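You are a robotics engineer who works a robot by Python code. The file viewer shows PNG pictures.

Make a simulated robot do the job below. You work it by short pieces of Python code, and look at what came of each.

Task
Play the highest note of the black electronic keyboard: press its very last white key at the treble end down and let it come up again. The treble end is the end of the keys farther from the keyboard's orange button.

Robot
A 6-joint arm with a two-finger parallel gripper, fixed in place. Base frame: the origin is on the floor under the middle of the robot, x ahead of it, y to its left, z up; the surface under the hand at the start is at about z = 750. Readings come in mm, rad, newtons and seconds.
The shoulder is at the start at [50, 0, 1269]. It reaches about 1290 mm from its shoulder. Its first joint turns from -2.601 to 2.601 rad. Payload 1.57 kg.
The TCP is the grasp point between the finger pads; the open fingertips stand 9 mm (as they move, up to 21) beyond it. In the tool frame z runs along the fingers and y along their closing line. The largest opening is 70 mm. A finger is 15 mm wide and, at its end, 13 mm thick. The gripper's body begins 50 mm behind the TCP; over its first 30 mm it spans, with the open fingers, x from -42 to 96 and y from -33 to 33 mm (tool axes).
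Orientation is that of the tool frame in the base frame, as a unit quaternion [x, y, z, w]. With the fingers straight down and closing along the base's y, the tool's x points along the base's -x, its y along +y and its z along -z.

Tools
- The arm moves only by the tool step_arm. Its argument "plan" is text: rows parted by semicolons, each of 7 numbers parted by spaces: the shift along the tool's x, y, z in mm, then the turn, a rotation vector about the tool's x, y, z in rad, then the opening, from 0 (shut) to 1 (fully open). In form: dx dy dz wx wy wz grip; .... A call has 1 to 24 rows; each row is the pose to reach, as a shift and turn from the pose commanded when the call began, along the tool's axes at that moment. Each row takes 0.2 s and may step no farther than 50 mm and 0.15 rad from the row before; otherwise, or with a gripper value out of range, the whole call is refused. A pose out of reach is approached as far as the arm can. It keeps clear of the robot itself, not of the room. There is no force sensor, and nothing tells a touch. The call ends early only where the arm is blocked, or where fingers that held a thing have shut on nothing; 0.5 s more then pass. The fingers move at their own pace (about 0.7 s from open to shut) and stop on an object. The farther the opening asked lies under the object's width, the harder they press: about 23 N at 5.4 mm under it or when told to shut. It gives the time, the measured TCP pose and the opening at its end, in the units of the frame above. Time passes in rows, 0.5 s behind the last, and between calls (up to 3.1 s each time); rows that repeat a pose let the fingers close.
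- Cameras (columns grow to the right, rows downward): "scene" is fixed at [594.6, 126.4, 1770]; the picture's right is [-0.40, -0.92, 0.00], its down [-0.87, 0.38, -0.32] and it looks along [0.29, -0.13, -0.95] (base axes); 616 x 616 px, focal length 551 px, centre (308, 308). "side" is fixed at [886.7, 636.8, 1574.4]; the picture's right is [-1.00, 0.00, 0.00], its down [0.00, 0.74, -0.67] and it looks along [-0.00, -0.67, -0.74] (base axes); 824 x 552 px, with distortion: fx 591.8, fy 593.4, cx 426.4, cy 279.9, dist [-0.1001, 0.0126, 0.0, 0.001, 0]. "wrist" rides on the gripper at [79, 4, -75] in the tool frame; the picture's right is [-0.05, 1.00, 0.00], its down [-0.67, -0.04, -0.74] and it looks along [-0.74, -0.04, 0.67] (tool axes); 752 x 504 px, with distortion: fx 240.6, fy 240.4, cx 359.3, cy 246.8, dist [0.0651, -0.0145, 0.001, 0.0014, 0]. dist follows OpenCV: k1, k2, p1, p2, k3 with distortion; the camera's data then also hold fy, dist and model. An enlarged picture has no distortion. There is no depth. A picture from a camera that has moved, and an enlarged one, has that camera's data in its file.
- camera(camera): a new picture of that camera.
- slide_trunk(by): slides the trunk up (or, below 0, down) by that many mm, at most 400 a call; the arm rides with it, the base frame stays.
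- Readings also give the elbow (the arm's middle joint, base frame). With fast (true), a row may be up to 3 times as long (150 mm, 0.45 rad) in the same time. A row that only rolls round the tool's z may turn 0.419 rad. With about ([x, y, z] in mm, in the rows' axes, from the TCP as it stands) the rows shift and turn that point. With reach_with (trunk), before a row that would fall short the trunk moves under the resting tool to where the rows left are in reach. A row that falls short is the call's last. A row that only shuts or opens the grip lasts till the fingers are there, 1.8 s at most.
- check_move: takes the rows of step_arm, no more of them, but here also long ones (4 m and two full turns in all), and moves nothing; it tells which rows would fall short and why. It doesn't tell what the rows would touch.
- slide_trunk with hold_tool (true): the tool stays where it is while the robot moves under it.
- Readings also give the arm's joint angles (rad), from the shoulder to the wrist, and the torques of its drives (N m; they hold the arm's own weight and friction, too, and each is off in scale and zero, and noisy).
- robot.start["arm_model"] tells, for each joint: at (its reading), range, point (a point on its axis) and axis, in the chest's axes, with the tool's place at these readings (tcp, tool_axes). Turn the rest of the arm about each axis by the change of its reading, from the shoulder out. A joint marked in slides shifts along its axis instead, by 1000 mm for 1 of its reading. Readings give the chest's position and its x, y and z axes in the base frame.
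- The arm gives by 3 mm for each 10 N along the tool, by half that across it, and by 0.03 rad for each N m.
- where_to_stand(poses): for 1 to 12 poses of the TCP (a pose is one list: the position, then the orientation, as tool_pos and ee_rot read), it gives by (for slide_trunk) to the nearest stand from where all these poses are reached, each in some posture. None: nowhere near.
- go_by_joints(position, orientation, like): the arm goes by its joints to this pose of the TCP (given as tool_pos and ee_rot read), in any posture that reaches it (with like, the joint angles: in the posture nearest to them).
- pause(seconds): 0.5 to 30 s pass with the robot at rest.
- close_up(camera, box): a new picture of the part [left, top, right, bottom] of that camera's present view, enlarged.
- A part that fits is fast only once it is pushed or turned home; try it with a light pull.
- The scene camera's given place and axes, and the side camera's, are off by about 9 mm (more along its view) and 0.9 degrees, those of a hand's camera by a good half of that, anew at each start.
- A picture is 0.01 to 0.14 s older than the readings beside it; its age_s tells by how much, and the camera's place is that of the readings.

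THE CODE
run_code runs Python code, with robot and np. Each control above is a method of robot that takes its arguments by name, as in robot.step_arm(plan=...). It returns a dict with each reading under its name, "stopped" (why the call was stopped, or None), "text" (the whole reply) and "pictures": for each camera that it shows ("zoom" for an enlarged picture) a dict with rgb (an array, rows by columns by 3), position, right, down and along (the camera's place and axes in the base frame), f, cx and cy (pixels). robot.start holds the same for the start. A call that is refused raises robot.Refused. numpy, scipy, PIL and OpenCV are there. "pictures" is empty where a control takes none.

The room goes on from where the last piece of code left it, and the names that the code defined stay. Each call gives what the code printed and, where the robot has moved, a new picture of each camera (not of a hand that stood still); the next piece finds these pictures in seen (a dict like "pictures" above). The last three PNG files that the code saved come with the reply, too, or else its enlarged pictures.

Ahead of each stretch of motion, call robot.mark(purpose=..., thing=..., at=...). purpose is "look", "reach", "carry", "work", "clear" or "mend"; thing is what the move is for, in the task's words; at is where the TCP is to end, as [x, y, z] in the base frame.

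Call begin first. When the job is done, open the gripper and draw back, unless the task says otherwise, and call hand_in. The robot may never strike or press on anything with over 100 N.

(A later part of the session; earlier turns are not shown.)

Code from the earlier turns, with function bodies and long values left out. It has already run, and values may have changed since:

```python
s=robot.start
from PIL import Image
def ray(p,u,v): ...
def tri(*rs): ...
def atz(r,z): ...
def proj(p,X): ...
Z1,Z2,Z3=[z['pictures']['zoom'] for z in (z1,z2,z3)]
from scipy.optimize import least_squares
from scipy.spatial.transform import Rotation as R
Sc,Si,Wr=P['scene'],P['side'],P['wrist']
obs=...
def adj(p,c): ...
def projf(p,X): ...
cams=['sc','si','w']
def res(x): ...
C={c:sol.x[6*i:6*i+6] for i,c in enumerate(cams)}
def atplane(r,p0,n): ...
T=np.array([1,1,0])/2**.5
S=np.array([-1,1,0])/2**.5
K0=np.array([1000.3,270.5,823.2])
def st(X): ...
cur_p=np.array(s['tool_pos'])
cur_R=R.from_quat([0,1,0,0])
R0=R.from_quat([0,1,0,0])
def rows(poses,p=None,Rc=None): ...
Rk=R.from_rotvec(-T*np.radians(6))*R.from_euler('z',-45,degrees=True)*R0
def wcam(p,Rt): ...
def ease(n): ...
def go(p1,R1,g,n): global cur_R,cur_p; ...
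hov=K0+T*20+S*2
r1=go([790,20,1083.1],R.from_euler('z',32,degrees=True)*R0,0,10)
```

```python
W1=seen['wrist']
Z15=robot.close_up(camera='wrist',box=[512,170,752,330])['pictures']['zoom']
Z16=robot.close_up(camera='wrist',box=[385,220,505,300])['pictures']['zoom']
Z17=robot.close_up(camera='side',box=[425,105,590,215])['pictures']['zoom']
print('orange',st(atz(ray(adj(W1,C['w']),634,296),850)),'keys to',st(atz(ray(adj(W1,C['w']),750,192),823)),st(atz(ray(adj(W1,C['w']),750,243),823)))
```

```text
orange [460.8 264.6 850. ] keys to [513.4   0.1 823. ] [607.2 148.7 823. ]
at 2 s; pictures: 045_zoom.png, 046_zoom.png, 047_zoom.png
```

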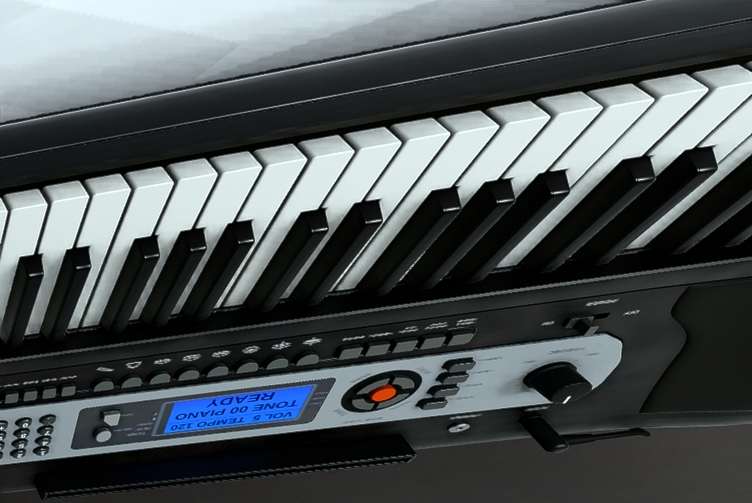

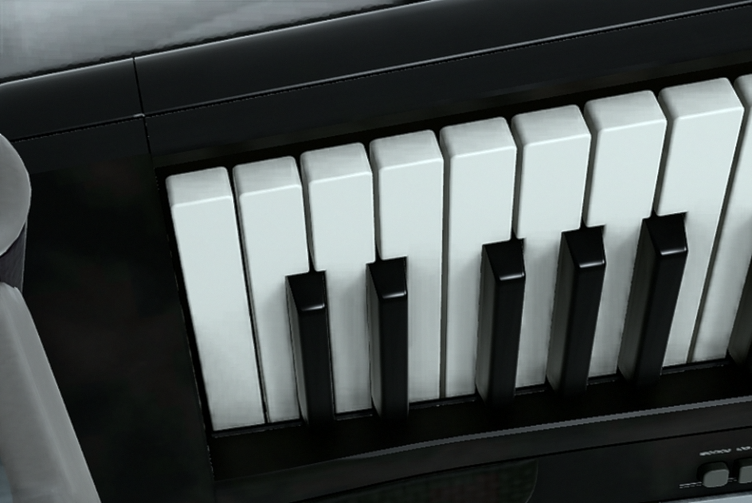

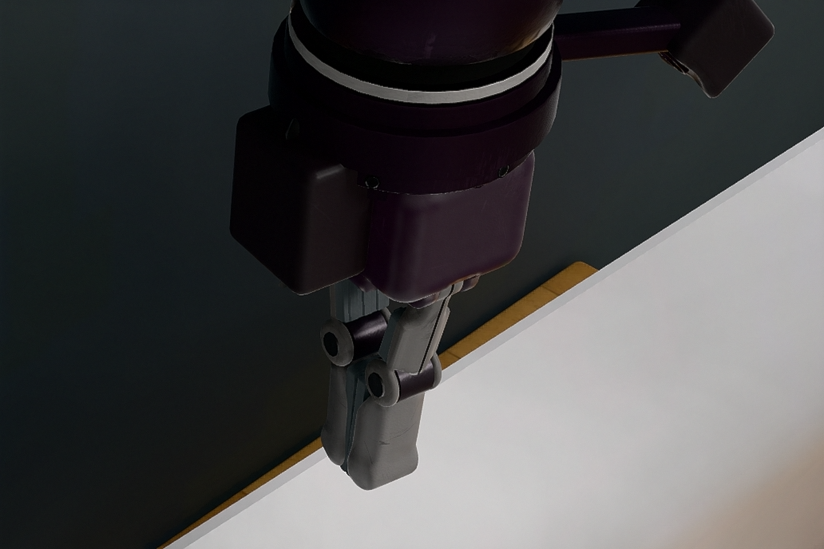

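```python
# refit with the hand camera's error held in the tool frame
Rt0=R.from_quat(s['ee_rot']);Rt1=R.from_quat(r1['ee_rot'])
for n in obs: obs[n]=[(c,p,u,v,Rt0) if len(o)==4 else o for o in obs[n] for c,p,u,v in [o[:4]]]
obs['fo'].append(('w',Z16,170,205,Rt1));obs['fi'].append(('w',Z16,233,197,Rt1))
obs['bo'].append(('w',Z16,212,431,Rt1));obs['bi'].append(('w',Z16,264,424,Rt1))
def cc(C,c,Rt): return C[c] if c!='w' else np.r_[Rt.apply(C[c][:3]),Rt.apply(C[c][3:])]
known=[]
def fit():
    global C,PTS
    names=list(obs)
    X0=np.array([tri(*[ray(p,u,v) for c,p,u,v,_ in obs[n]])[0] for n in names])
    def res(x):
        C={c:x[6*i:6*i+6] for i,c in enumerate(cams)};zt=x[18];X=x[19:].reshape(-1,3);r=[]
        for n,Xi in zip(names,X):
            for c,p,u,v,Rt in obs[n]: r+=list((projf(adj(p,cc(C,c,Rt)),Xi)-[u,v])/max(1.5,p['f']*(.002 if c=='w' else .0008)))
            if n.startswith('T_'): r.append((Xi[2]-zt)/1.)
        for Xi,(c,p,u,v,Rt),sg in known: r+=list((projf(adj(p,cc(C,c,Rt)),Xi)-[u,v])/sg)
        for c in cams:
            k=.55 if c=='w' else 1
            r+=list(C[c][:3]/(6*k))+list(C[c][3:]/(0.01*k))
        r.append((zt-750)/5)
        r+=list((X[1:4,2]-X[0,2])/1.5)
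        return np.array(r)
    sol=least_squares(res,np.r_[np.zeros(18),750,X0.ravel()],x_scale='jac')
    C={c:sol.x[6*i:6*i+6] for i,c in enumerate(cams)}
    PTS=dict(zip(names,sol.x[19:].reshape(-1,3)))
    sd=np.sqrt(np.diag(np.linalg.inv(sol.jac.T@sol.jac)))
    print(sol.cost,C,sol.x[18],'sd',sd[19:22])
    for n in names[:5]: print(n,PTS[n].round(1),st(PTS[n]))
known.append((np.array(r1['tool_pos'])+Rt1.apply([0,0,20]),('si',Z17,371,470,Rt1),8))
fit()
K1=(PTS['fo']+PTS['fi'])/2
hov=K1+T*17+S*1.2
print(hov)
robot.mark(purpose='reach',thing='last white key at the treble end of the keyboard',at=[float(hov[0]),float(hov[1]),865.0])
r2=go([hov[0],hov[1],1083.6],Rk,0,13)
```

```text
11.991346158822733 {'sc': array([-1.67 ,  0.654,  8.067,  0.016, -0.001, -0.01 ]), 'si': array([ 2.322, -2.668,  2.435, -0.003, -0.001, -0.   ]), 'w': array([ 2.442, -0.575, -2.364, -0.004,  0.004, -0.004])} 744.5575680798661 sd [2.771 2.678 3.419]
fo [1006.8  266.7  825.5] [ -7.3   1.9 825.5]
fi [992.  282.8 825.5] [ 14.6   2.8 825.5]
bo [1110.7  370.1  826.5] [ -7.6 148.4 826.5]
bi [1095.6  385.3  826.3] [ 13.8 148.5 826.3]
divtop [ 531.8 -291.7 1006.5] [ -66.2 -728.8 1006.5]
[1010.573  287.633  825.49 ]
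time: 5.5
tool_pos: [1010.1, 286.6, 1083.5]
ee_rot: [0.382, 0.923, -0.02, 0.047]
grip_width: 0.1
joint angles: [-0.307, 0.0, 0.26, 0.253, -0.091, -1.524, 1.094]
joint torques: [0.33, 0.03, -0.08, -0.25, -0.01, 0.14, -0.03]
elbow: [906.3, 268.4, 1268.9]
joints allow a turn about the tool's z of: [1.92, -4.014]
trunk travel left (down, up): [-764.0, 206.0]
chest position: [-0.3, -0.1, 1268.4]
chest axes: [[1.0, 0.0, 0.0], [0.0, 1.0, 0.0002], [0.0, -0.0002, 1.0]]
at 6 s; pictures: scene, wrist, side
```

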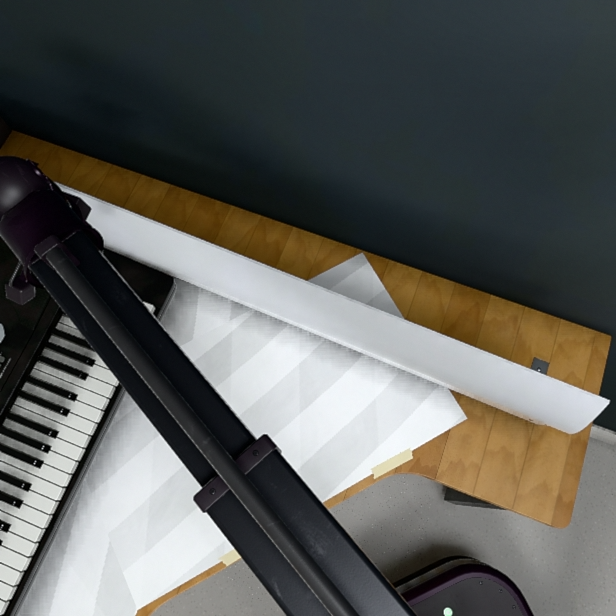

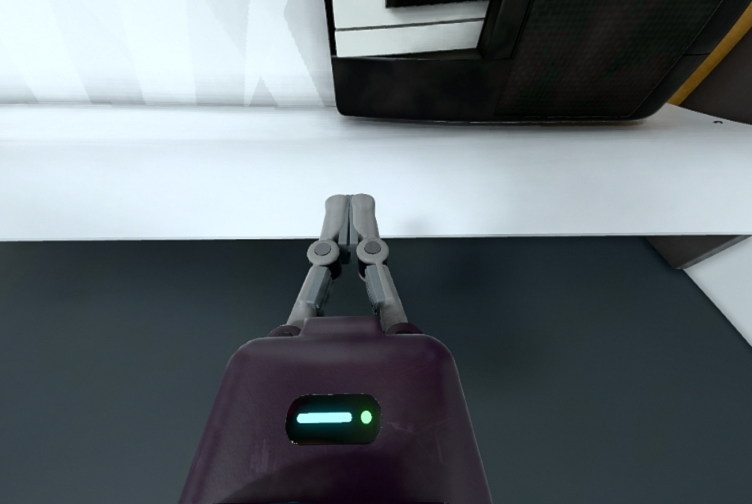

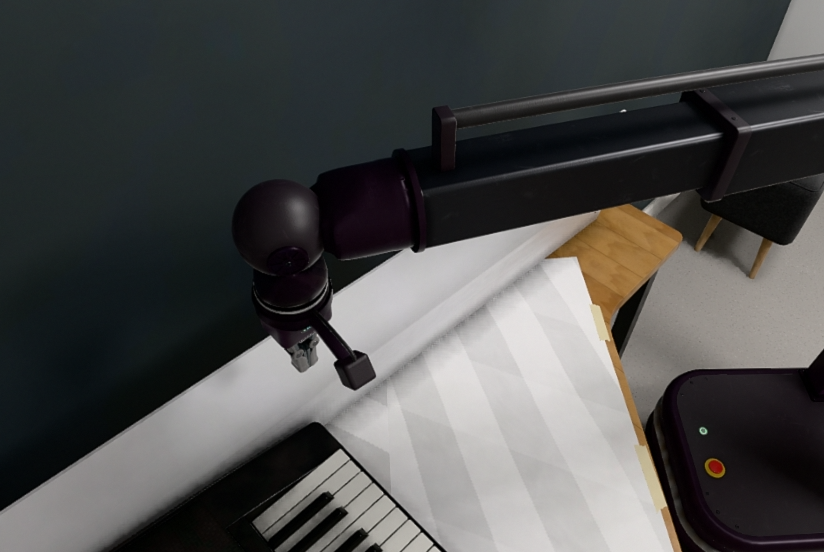

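```python
W2=seen['wrist'];Rt2=R.from_quat(r2['ee_rot'])
Z18=robot.close_up(camera='wrist',box=[315,0,510,130])['pictures']['zoom']
Z19=robot.close_up(camera='wrist',box=[290,180,410,260])['pictures']['zoom']
Z20=robot.close_up(camera='side',box=[240,300,390,400])['pictures']['zoom']
for n in ('fo','fi','bo','bi'): print(n,projf(adj(Z18,cc(C,'w',Rt2)),PTS[n]))
for q in ([0,0,21],[7.5,0,21],[-7.5,0,21],[7.5,13,21],[7.5,-13,21],[7.5,0,0]):
    X=np.array(r2['tool_pos'])+Rt2.apply(q)
    print(q,projf(Z19,X),projf(adj(Z19,cc(C,'w',Rt2)),X),projf(adj(Z20,C['si']),X))
```

```text
fo [109.241 237.947]
fi [104.325 140.886]
bo [627.393 209.584]
bi [654.527 110.973]
[0, 0, 21] [422.088 186.5  ] [422.887 197.992] [381.885 337.646]
[7.5, 0, 21] [416.331 110.672] [417.718 124.601] [406.36  362.777]
[-7.5, 0, 21] [427.344 255.731] [427.621 265.189] [357.644 312.757]
[7.5, 13, 21] [584.998 103.323] [581.452 117.703] [351.916 403.614]
[7.5, -13, 21] [249.151 117.956] [255.194 131.447] [459.718 322.753]
[7.5, 0, 0] [413.782 298.428] [416.448 307.074] [397.326 306.943]
at 6 s; pictures: 050_zoom.png, 051_zoom.png, 052_zoom.png
```

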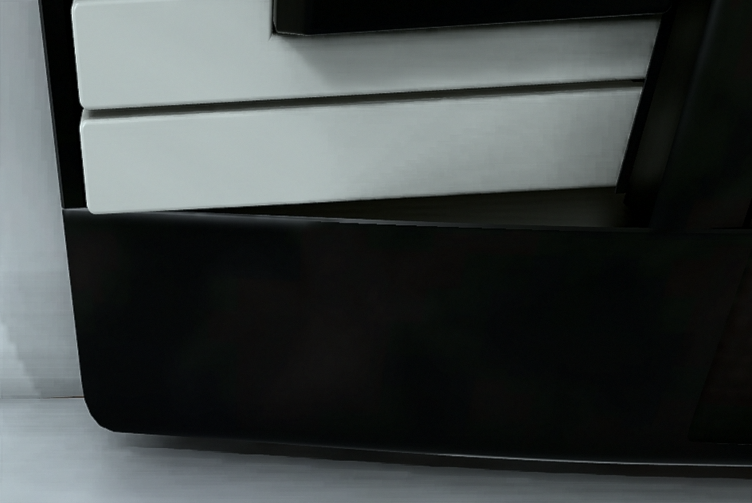

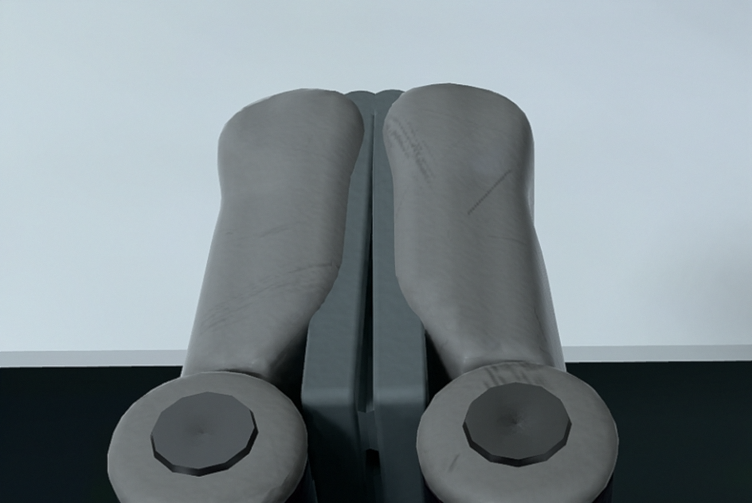

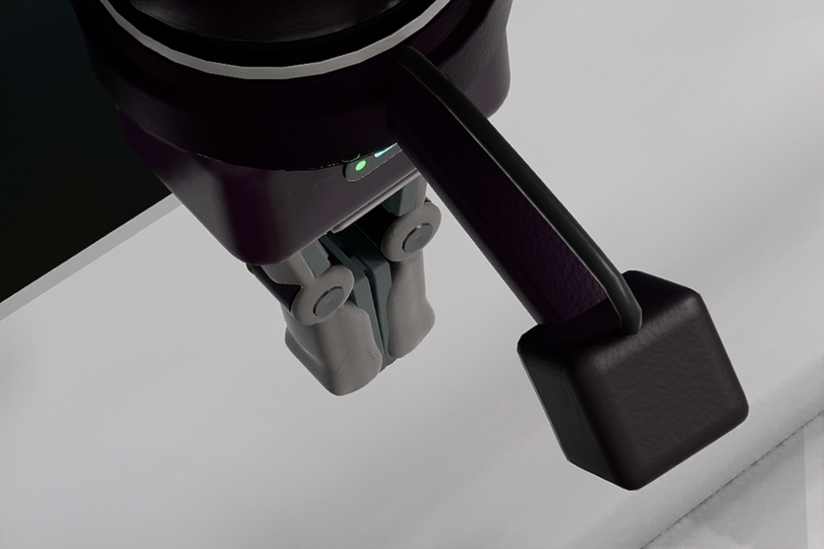

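```python
obs['fo'].append(('w',Z18,88,213,Rt2));obs['fi'].append(('w',Z18,81,120,Rt2))
obs['bo'].append(('w',Z18,616,186,Rt2));obs['bi'].append(('w',Z18,642,87,Rt2))
p2=np.array(r2['tool_pos'])
known.append((p2+Rt2.apply([7,0,20.5]),('w',Z19,375,92,Rt2),np.array([4,14])))
known.append((p2+Rt2.apply([7,0,20.5]),('si',Z20,389,368,Rt2),7))
fit()
print('tcp',st(p2),'tip',st(p2+Rt2.apply([0,0,21])))
for n in ('fo','fi','bo','bi'): print(n,projf(adj(Z18,cc(C,'w',Rt2)),PTS[n]))
for Xi,(c,p,u,v,Rt),sg in known: print(projf(adj(p,cc(C,c,Rt)),Xi),u,v)
print('bulge',[st(atz(ray(adj(Z1,C['sc']),*uv),915)) for uv in [(250,112),(510,222)]])
print('top',st(atz(ray(adj(W2,cc(C,'w',Rt2)),300,236),1007)))
```

```text
17.854698793489845 {'sc': array([-0.759, -0.08 ,  7.501,  0.017,  0.   , -0.004]), 'si': array([-0.916, -5.83 ,  2.749, -0.001,  0.002,  0.005]), 'w': array([ 0.998,  2.167, -4.919, -0.005,  0.004, -0.01 ])} 748.9414024891524 sd [0.646 0.748 2.317]
fo [1002.1  269.3  831.1] [ -2.1   0.5 831.1]
fi [987.7 284.7 831.3] [ 18.9   1.1 831.3]
bo [1104.7  372.4  832.3] [ -1.8 145.9 832.3]
bi [1089.9  387.1  832.1] [ 19.2 145.8 832.1]
divtop [ 534.3 -289.3 1009.4] [ -66.3 -725.4 1009.4]
tcp [   4.5   18.3 1083.5] tip [   2.3   18.3 1062.6]
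fo [ 88.384 214.918]
fi [ 81.638 118.383]
bo [615.493 186.621]
bi [641.769  86.345]
[361.172 466.25 ] 371 470
[375.637 100.477] 375 92
[388.409 363.079] 389 368
bulge [array([-54.9, 130.7, 915. ]), array([-46.1, -43.4, 915. ])]
top [ -88.6  -38.4 1007. ]
at 6 s; pictures: none, as the robot has not moved
```

```python
robot.mark(purpose='reach',thing='last white key at the treble end of the keyboard',at=[float(p2[0]),float(p2[1]),870.5])
r3=robot.slide_trunk(by=-213)
print(r3['text'])
```

```text
time: 8.3
tool_pos: [1012.9, 286.5, 870.9]
ee_rot: [0.382, 0.923, -0.02, 0.047]
grip_width: 0.1
joint angles: [-0.307, 0.0, 0.262, 0.253, -0.091, -1.524, 1.093]
joint torques: [-0.16, 0.04, 0.21, 0.21, -0.12, 0.05, 0.0]
elbow: [898.5, 269.4, 1054.6]
trunk travel left (down, up): [-551.0, 419.0]
chest position: [0.4, -1.0, 1055.7]
chest axes: [[1.0, 0.0, 0.0], [0.0, 1.0, 0.0], [0.0, 0.0, 1.0]]
at 8 s; pictures: scene, wrist, side
```

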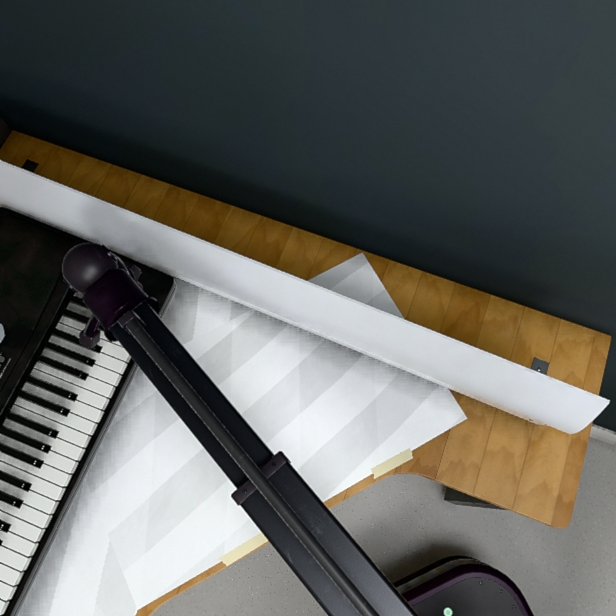

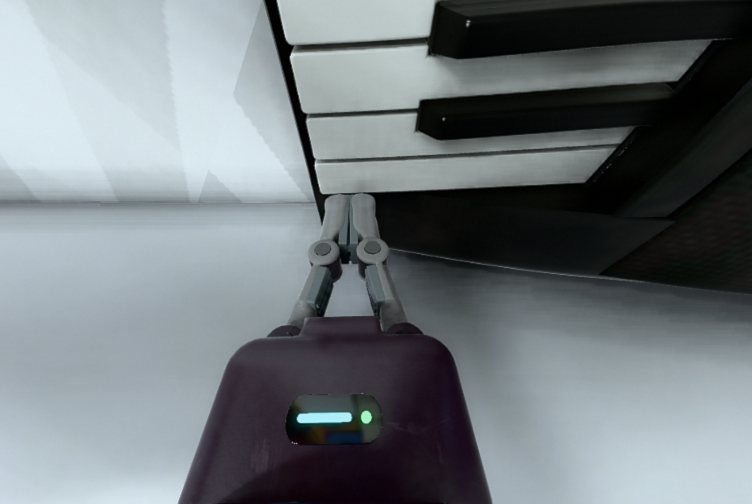

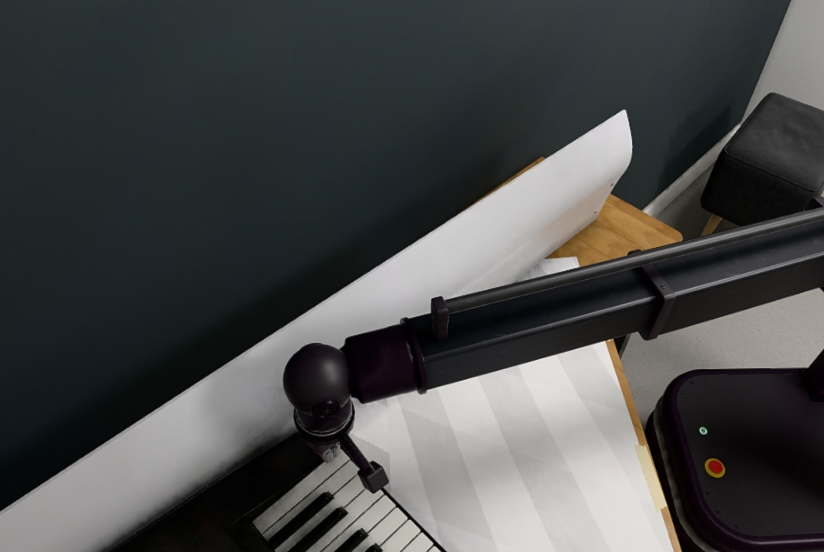

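```python
W3=seen['wrist'];Rt3=R.from_quat(r3['ee_rot']);p3=np.array(r3['tool_pos'])
Z21=robot.close_up(camera='wrist',box=[280,110,460,230])['pictures']['zoom']
Z22=robot.close_up(camera='wrist',box=[490,100,670,220])['pictures']['zoom']
Z23=robot.close_up(camera='side',box=[270,420,405,510])['pictures']['zoom']
for n,Z in (('fo',Z21),('fi',Z21),('bo',Z22),('bi',Z22)): print(n,projf(adj(Z,cc(C,'w',Rt3)),PTS[n]))
print(projf(adj(Z23,C['si']),p3+Rt3.apply([7,0,20.5])))
print(W3['position'],Z21['position'],p3+Rt3.apply([79,4,-75]))
```

```text
fo [176.111 337.94 ]
fi [153.06  206.437]
bo [410.693 337.691]
bi [532.337 191.564]
[384.111 221.378]
[952.4 350.9 937. ] [952.4 350.9 937. ] [954.762 350.324 937.447]
at 8 s; pictures: 055_zoom.png, 056_zoom.png, 057_zoom.png
```

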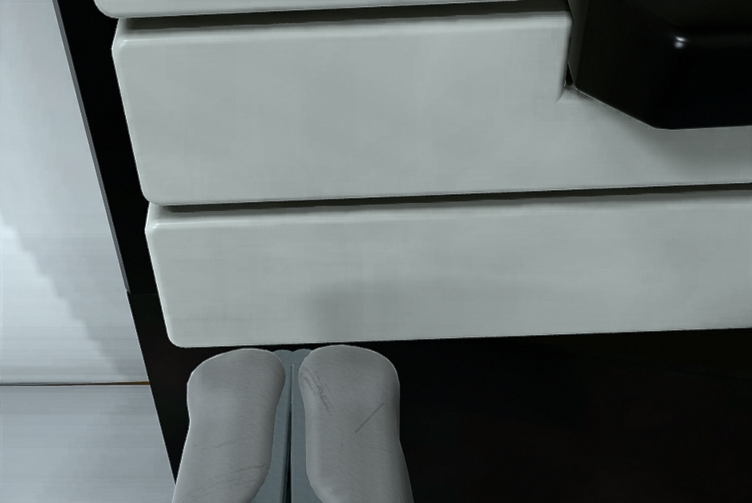

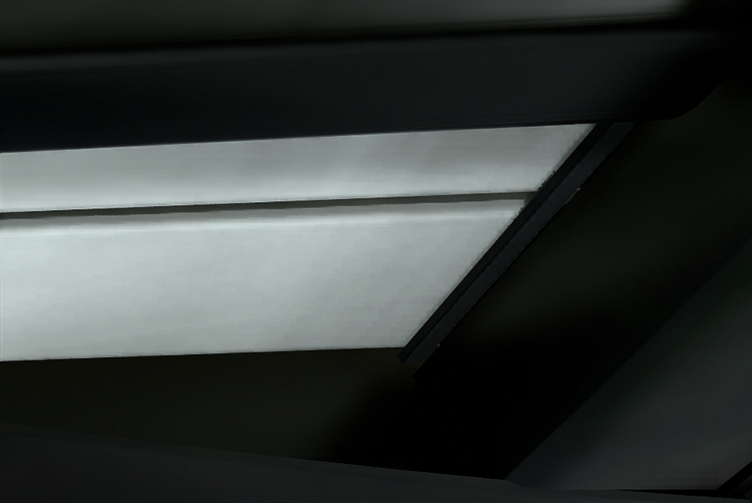

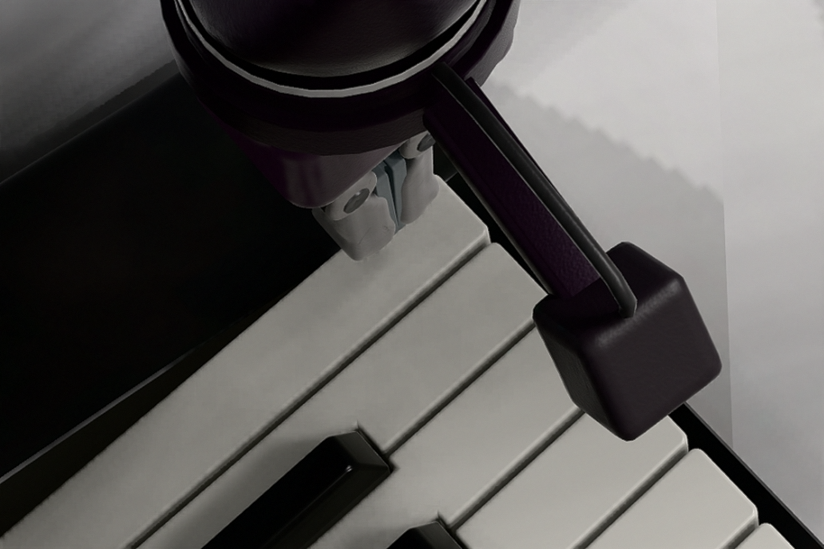

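```python
obs['fo'].append(('w',Z21,173,347,Rt3));obs['fi'].append(('w',Z21,149,221,Rt3))
obs['bo'].append(('w',Z22,403,347,Rt3));obs['bi'].append(('w',Z22,523,207,Rt3))
pc=np.array([hov[0],hov[1],870.6]);pm=(2*pc+p3)/3
known.append((pm+Rt3.apply([7,0,20.5]),('si',Z23,398,230,Rt3),6))
fit()
print('tcp',st(p3),st(pc),'tip',st(pm+Rt3.apply([0,0,21])),'edge',st(pm+Rt3.apply([7,0,20.5])))
A=adj(Z21,cc(C,'w',Rt3));B=adj(Z23,C['si'])
for n,a,b in [('tip edge',(292,350),(398,230)),('fi',(149,221),(488,232))]:
    X,e=tri(ray(A,*a),ray(B,*b));print(n,st(X),e)
zk=PTS['fi'][2]
for n,uv in [('outer',(290,344)),('inner',(270,217)),('next outer',(270,201)),('next inner',(250,33))]:
    print(n,st(atz(ray(A,*uv),zk)))
print('tip ray',[st(atz(ray(A,292,350),z)) for z in (848,850,852)],[st(atz(ray(B,398,230),z)) for z in (848,850,852)])
print([Rt.inv().apply(W['position']-np.array(r['tool_pos'])) for Rt,W,r in ((Rt0,Wr,s),(Rt1,W1,r1),(Rt2,W2,r2),(Rt3,W3,r3))])
# cheek height beside the key, and the key's visible front face
A2=adj(Z18,cc(C,'w',Rt2));so=(PTS['fo']-K0)@S
for uv in [(65,210),(170,210),(300,219),(450,227)]:
    print('cheek',st(atplane(ray(A2,*uv),K0+S*(so-1.5),S)))
A1=adj(Z16,cc(C,'w',Rt1))
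print('front face',[st(atplane(ray(A1,*uv),PTS['fo'],T)) for uv in [(200,201),(197,171)]])
```

```text
22.486439815956032 {'sc': array([-0.127,  1.069,  8.335,  0.016,  0.001, -0.003]), 'si': array([-0.518, -6.093,  1.048, -0.003,  0.003,  0.005]), 'w': array([ 2.487,  2.588, -5.629, -0.003, -0.   , -0.011])} 750.0576107788079 sd [0.52  0.667 1.472]
fo [1001.8  269.3  833.1] [ -1.9   0.2 833.1]
fi [987.4 284.5 833.6] [ 19.    0.8 833.6]
bo [1103.9  372.2  834.2] [ -1.4 145.2 834.2]
bi [1089.1  386.6  834.3] [ 19.3 144.9 834.3]
divtop [ 534.8 -289.8 1009.9] [ -67.1 -725.3 1009.9]
tcp [  2.4  20.2 870.9] [  4.9  19.4 870.6] tip [  1.9  19.6 849.8] edge [  8.9  19.6 849.6]
tip edge [  8.9  18.  846.8] [0.0, 0.0]
fi [ 16.2  -0.1 829.7] [0.1, 0.1]
outer [ -1.6  16.6 833.6]
inner [ 18.8  15.7 833.6]
next outer [ 21.   15.9 833.6]
next inner [ 41.   15.6 833.6]
tip ray [array([ 10.,  18., 848.]), array([ 11.8,  18.2, 850. ]), array([ 13.5,  18.3, 852. ])] [array([  9.5,  18.2, 848. ]), array([ 10.4,  18.7, 850. ]), array([ 11.3,  19.1, 852. ])]
[array([ 78.809,   4.591, -74.091]), array([ 80.159,   3.711, -75.713]), array([ 78.468,   5.211, -74.899]), array([ 81.113,   2.738, -74.766])]
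cheek [ -3.4  -7.1 822.9]
cheek [ -3.4  23.1 827.3]
cheek [ -3.4  58.9 839.5]
cheek [ -3.4  97.8 851. ]
front face [array([  8.7,   0.2, 834.6]), array([  9.7,   0.2, 821.4])]
at 8 s; pictures: none, as the robot has not moved
```

```python
cur_p=pc.copy()
tgt=pc+S*4.5-T*1.5
robot.mark(purpose='reach',thing='last white key at the treble end of the keyboard',at=[float(v) for v in tgt])
r4=go(tgt,Rk,0,2)
Rt4=R.from_quat(r4['ee_rot']);p4=np.array(r4['tool_pos'])
Z24=robot.close_up(camera='wrist',box=[280,110,460,230])['pictures']['zoom']
Z25=robot.close_up(camera='side',box=[270,420,405,510])['pictures']['zoom']
print(st(p4),st(tgt))
```

```text
time: 8.9
tool_pos: [1007.0, 288.7, 870.5]
ee_rot: [0.382, 0.923, -0.02, 0.047]
grip_width: 0.1
joint angles: [-0.311, 0.0, 0.258, 0.251, -0.091, -1.524, 1.096]
joint torques: [0.1, 0.05, 0.29, 0.11, -0.1, 0.03, 0.01]
elbow: [897.0, 273.7, 1056.3]
joints allow a turn about the tool's z of: [1.92, -4.014]
trunk travel left (down, up): [-551.0, 419.0]
chest position: [-1.4, -0.0, 1055.6]
chest axes: [[1.0, 0.0, 0.0], [0.0, 1.0, 0.0], [0.0, 0.0, 1.0]]
[  8.1  17.6 870.5] [  9.4  17.9 870.6]
at 9 s; pictures: scene, wrist, side, 059_zoom.png, 060_zoom.png
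```

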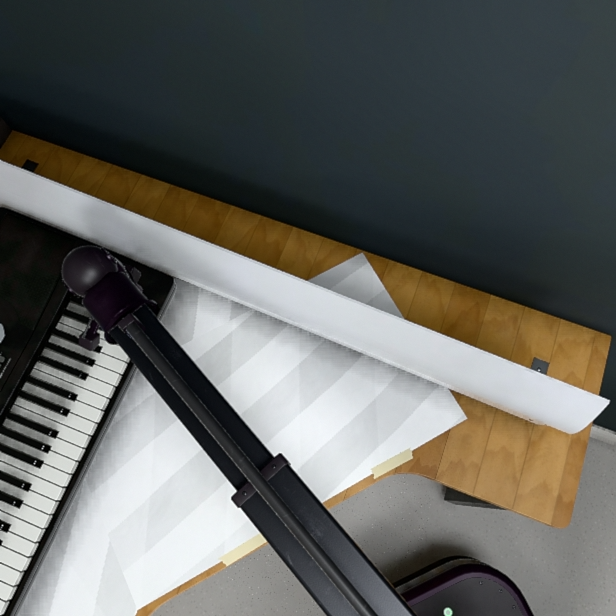

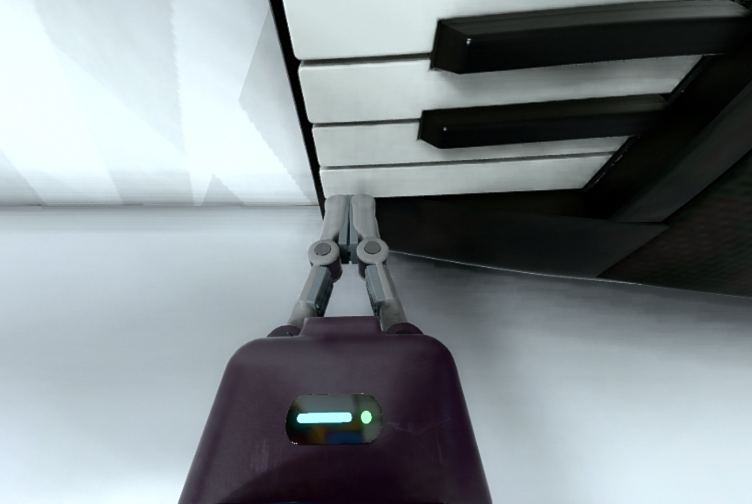

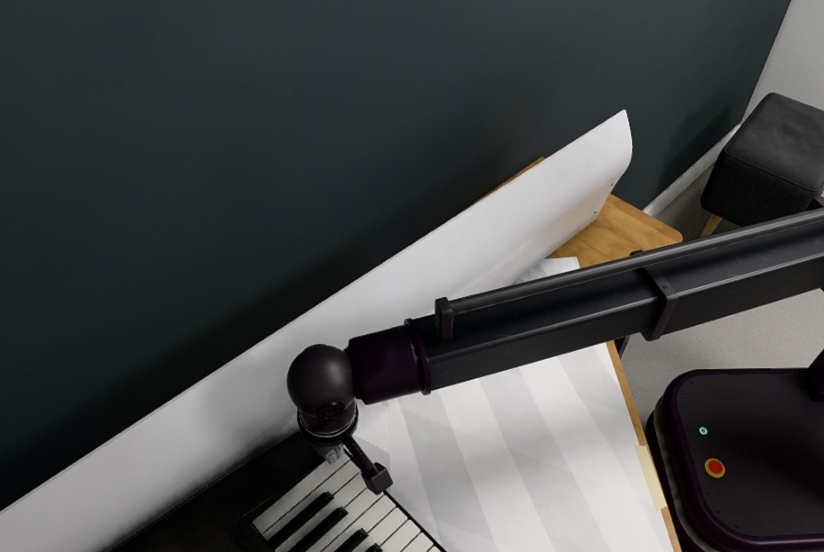

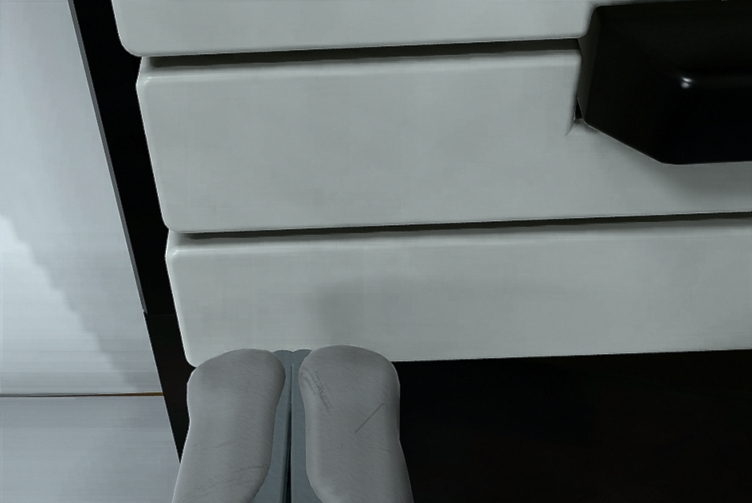

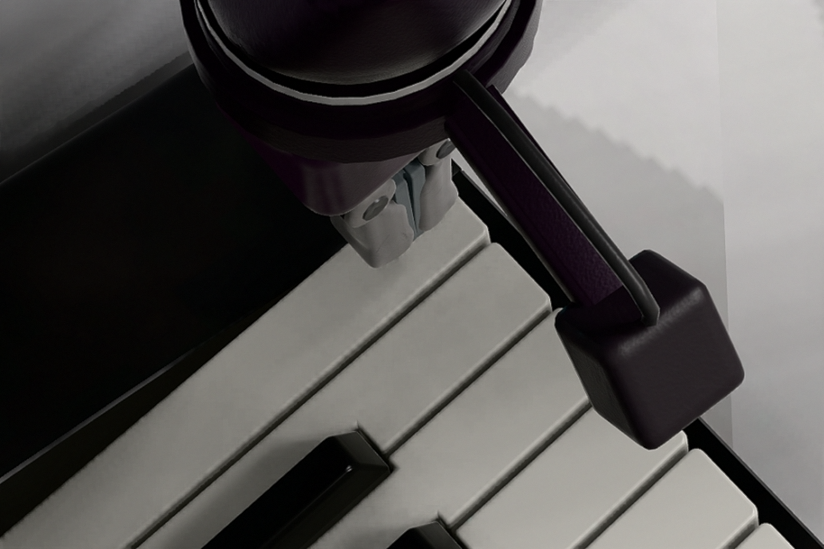

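```python
robot.mark(purpose='work',thing='last white key at the treble end of the keyboard',at=[float(tgt[0]),float(tgt[1]),843.6])
r5=robot.slide_trunk(by=-27)
print(r5['text'])
Rt5=R.from_quat(r5['ee_rot']);p5=np.array(r5['tool_pos'])
Z26=robot.close_up(camera='wrist',box=[270,130,450,250])['pictures']['zoom']
Z27=robot.close_up(camera='side',box=[270,420,405,510])['pictures']['zoom']
```

```text
time: 9.8
tool_pos: [1006.5, 288.4, 846.4]
ee_rot: [0.381, 0.923, -0.018, 0.049]
grip_width: 0.1
joint angles: [-0.311, 0.0, 0.26, 0.251, -0.091, -1.522, 1.096]
joint torques: [-0.3, 0.02, -2.12, -2.83, 0.31, -0.72, -0.03]
elbow: [896.6, 270.9, 1027.8]
trunk travel left (down, up): [-524.0, 446.0]
chest position: [0.1, -0.7, 1029.1]
chest axes: [[1.0, 0.0, 0.0015], [0.0, 1.0, 0.0005], [-0.0015, -0.0005, 1.0]]
at 10 s; pictures: scene, wrist, side, 063_zoom.png, 064_zoom.png
```

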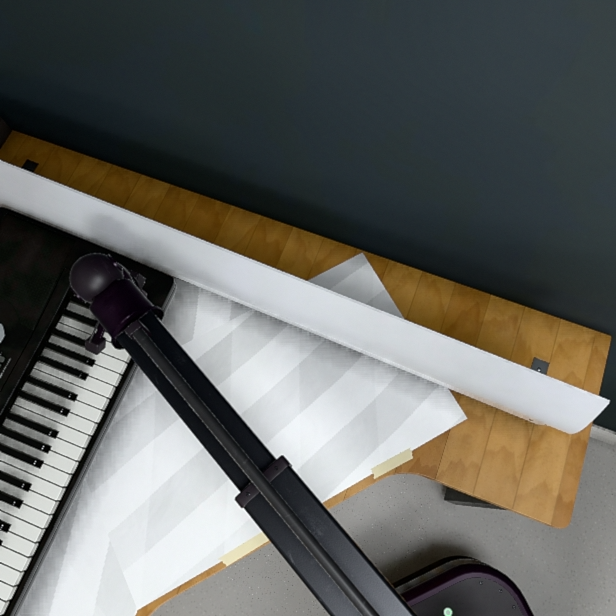

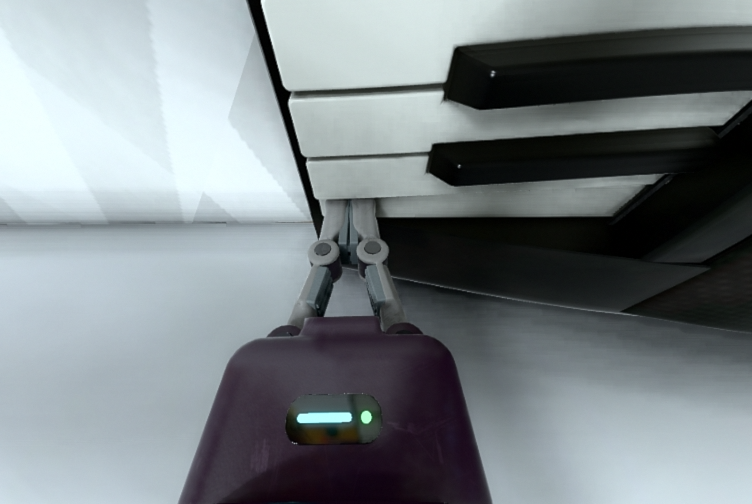

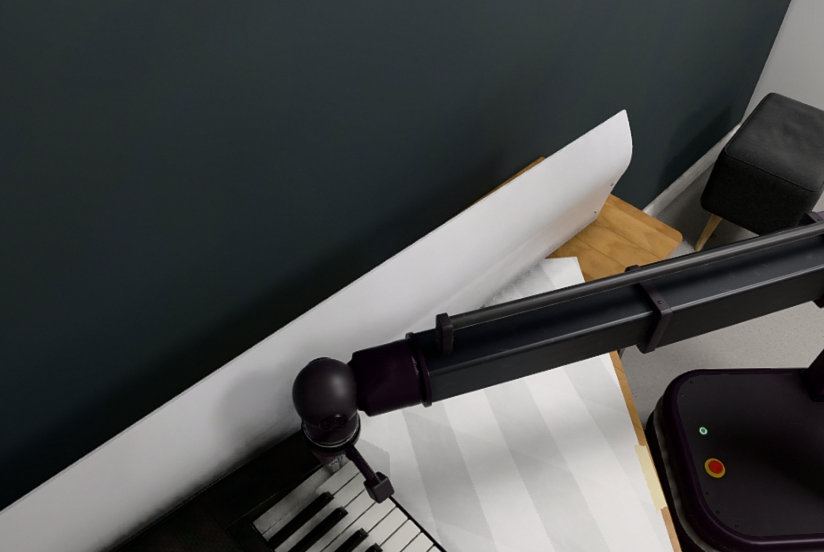

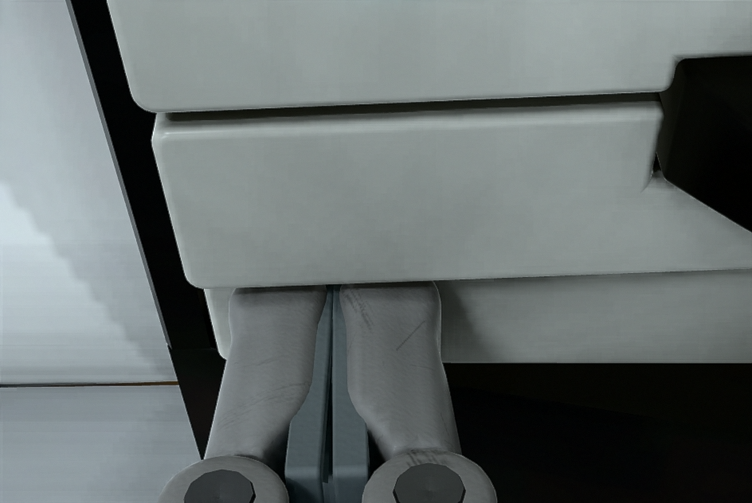

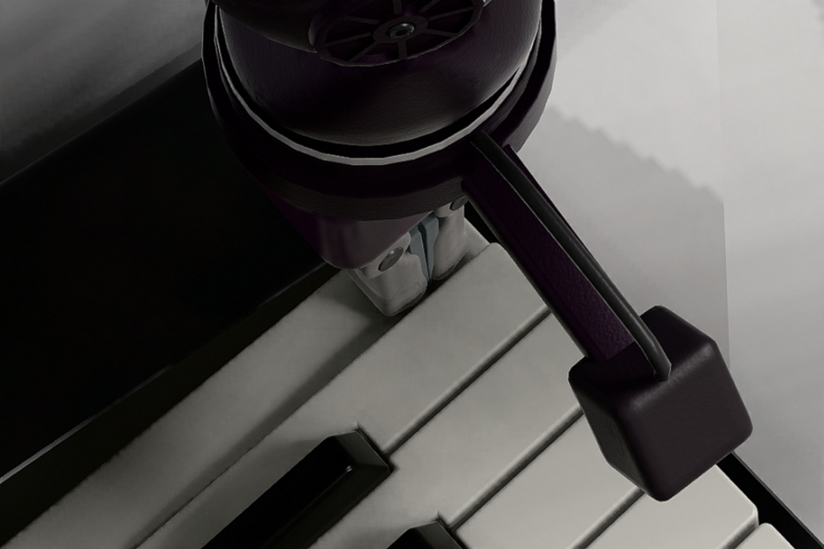

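```python
A=adj(Z26,cc(C,'w',Rt5))
for uv in [(226,360),(450,362),(745,362)]: print('last',st(atplane(ray(A,*uv),K0+S*-1.6,S)))
for uv in [(200,288),(450,280),(745,270)]: print('next',st(atplane(ray(A,*uv),K0+S*21,S)))
print('tip',st(p5+Rt5.apply([0,0,21])),st(p5+Rt5.apply([-7.5,0,21])))
B=adj(Z27,C['si'])
print('side down',[st(atplane(ray(B,*uv),K0+S*-1.6,S)) for uv in [(339,271),(200,386),(5,547)]])
print('side up',[st(atplane(ray(B,*uv),K0+S*-1.6,S)) for uv in [(345,247),(200,371),(2,540)]])
a=np.array(Z25['rgb']).astype(float);b=np.array(Z27['rgb']).astype(float)
im=np.vstack([a[150:450,200:600],b[150:450,200:600]]);im=(255*(im/255)**.55).astype(np.uint8)
Image.fromarray(im).resize((800,1200),Image.LANCZOS).save('cmp.png')
```

```text
last [ -1.6   0.7 824. ]
last [ -1.6  30.6 825.8]
last [ -1.6  68.9 827.7]
next [ 21.    2.2 834.4]
next [ 21.   29.6 834.7]
next [ 21.   61.5 834.8]
tip [  6.1  17.1 825.5] [ -1.4  17.1 826.3]
side down [array([ -1.6,  29.5, 827.1]), array([ -1.6,  68.2, 828.3]), array([ -1.6, 119.5, 830. ])]
side up [array([ -1.6,  26.5, 834.9]), array([ -1.6,  67.1, 834.3]), array([ -1.6, 119.4, 833.7])]
at 10 s; pictures: cmp.png
```

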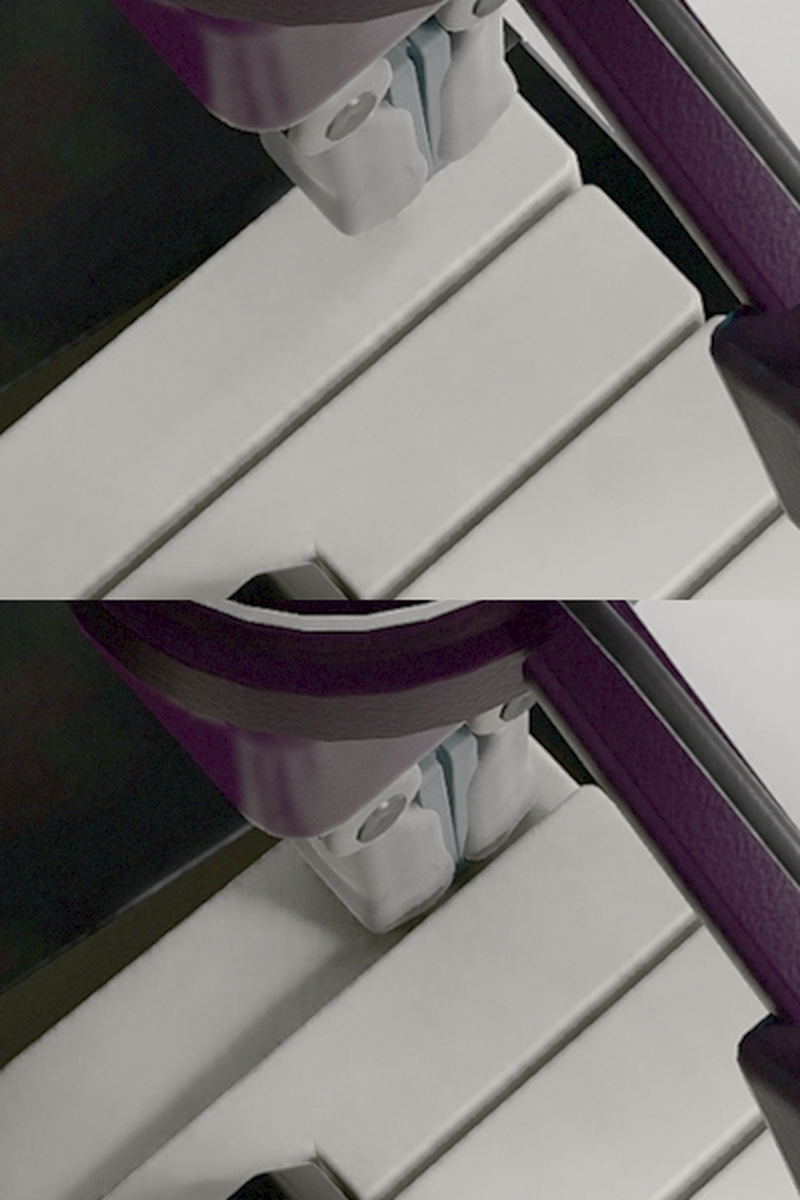

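```python
robot.mark(purpose='clear',thing='last white key at the treble end of the keyboard',at=[float(tgt[0]),float(tgt[1]),1023.6])
r6=robot.slide_trunk(by=180)
r7=robot.step_arm(plan='0 0 0 0 0 0 1')
print(r6['stopped'],r7['text'])
Z28=robot.close_up(camera='side',box=[200,392,440,552])['pictures']['zoom']
Z29=robot.close_up(camera='wrist',box=[300,0,540,160])['pictures']['zoom']
```

```text
None time: 13.4
tool_pos: [1007.3, 289.0, 1023.5]
ee_rot: [0.38, 0.924, -0.02, 0.047]
grip_width: 70.2
joint angles: [-0.311, 0.0, 0.26, 0.251, -0.091, -1.524, 1.096]
joint torques: [0.08, 0.02, -0.22, -0.03, -0.09, 0.02, 0.0]
elbow: [897.8, 272.5, 1207.6]
joints allow a turn about the tool's z of: [1.92, -4.014]
trunk travel left (down, up): [-704.0, 266.0]
chest position: [0.2, 0.3, 1208.4]
chest axes: [[1.0, 0.0, 0.0], [0.0, 1.0, 0.0], [0.0, 0.0, 1.0]]
at 13 s; pictures: scene, wrist, side, 068_zoom.png, 069_zoom.png
```

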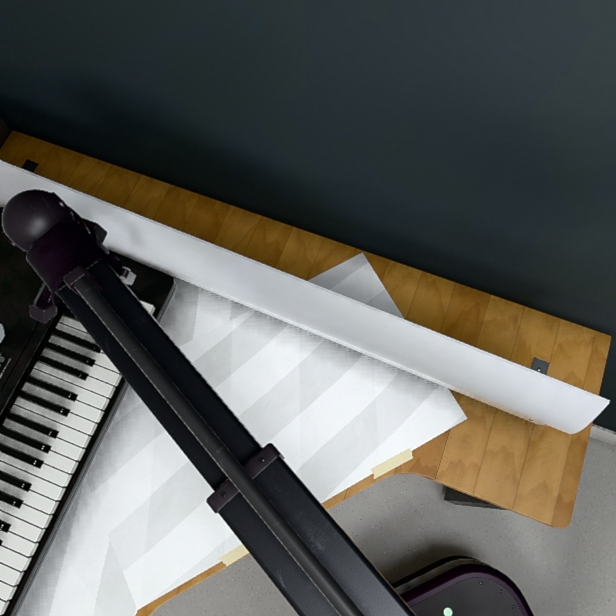

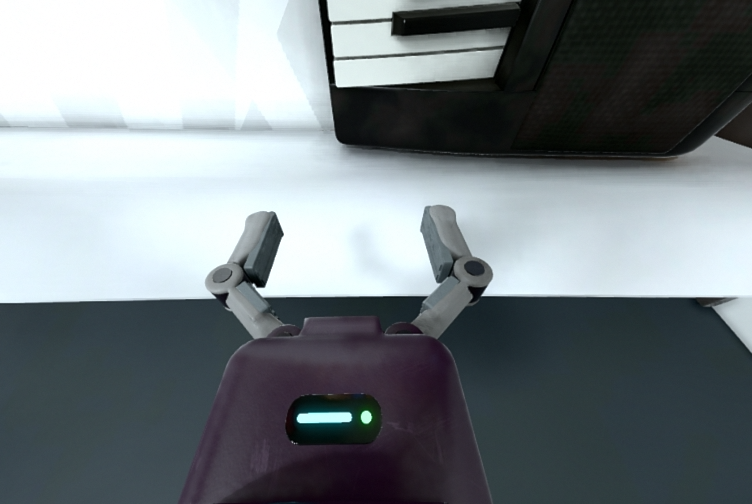

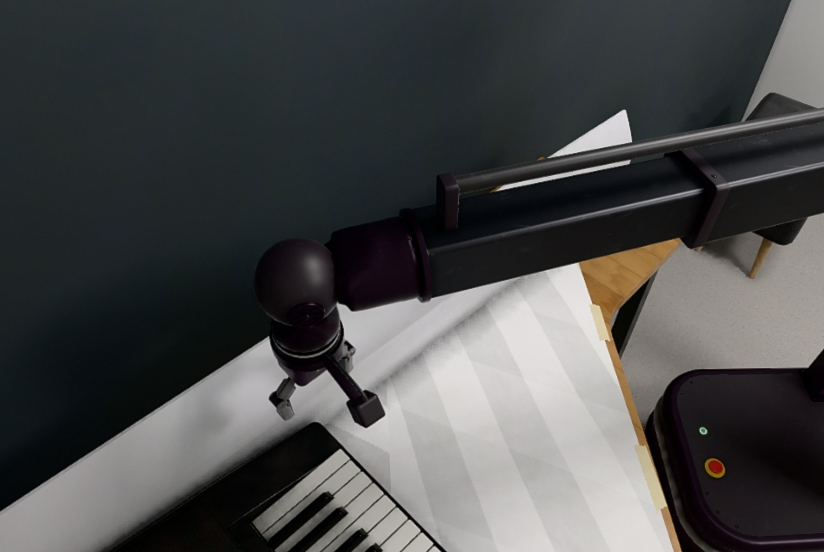

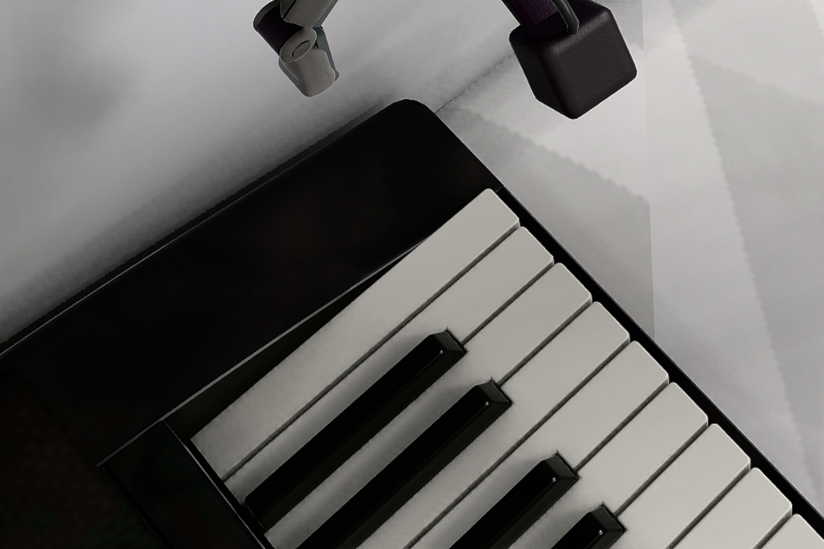

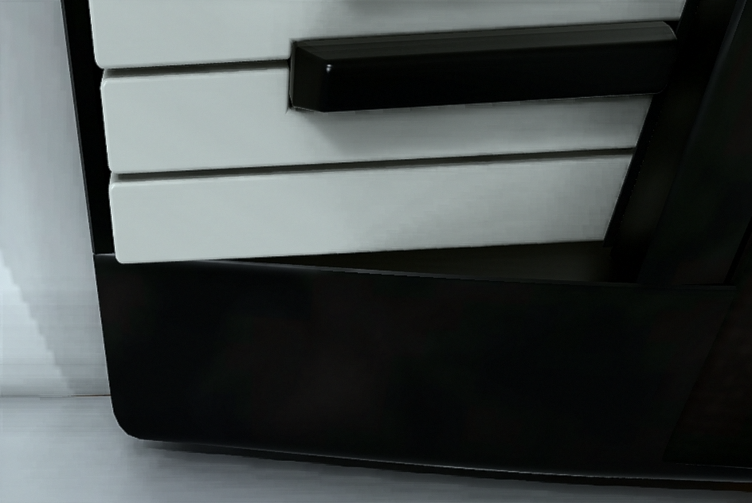

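Request:
hand_in()

```text
Handed in.
```

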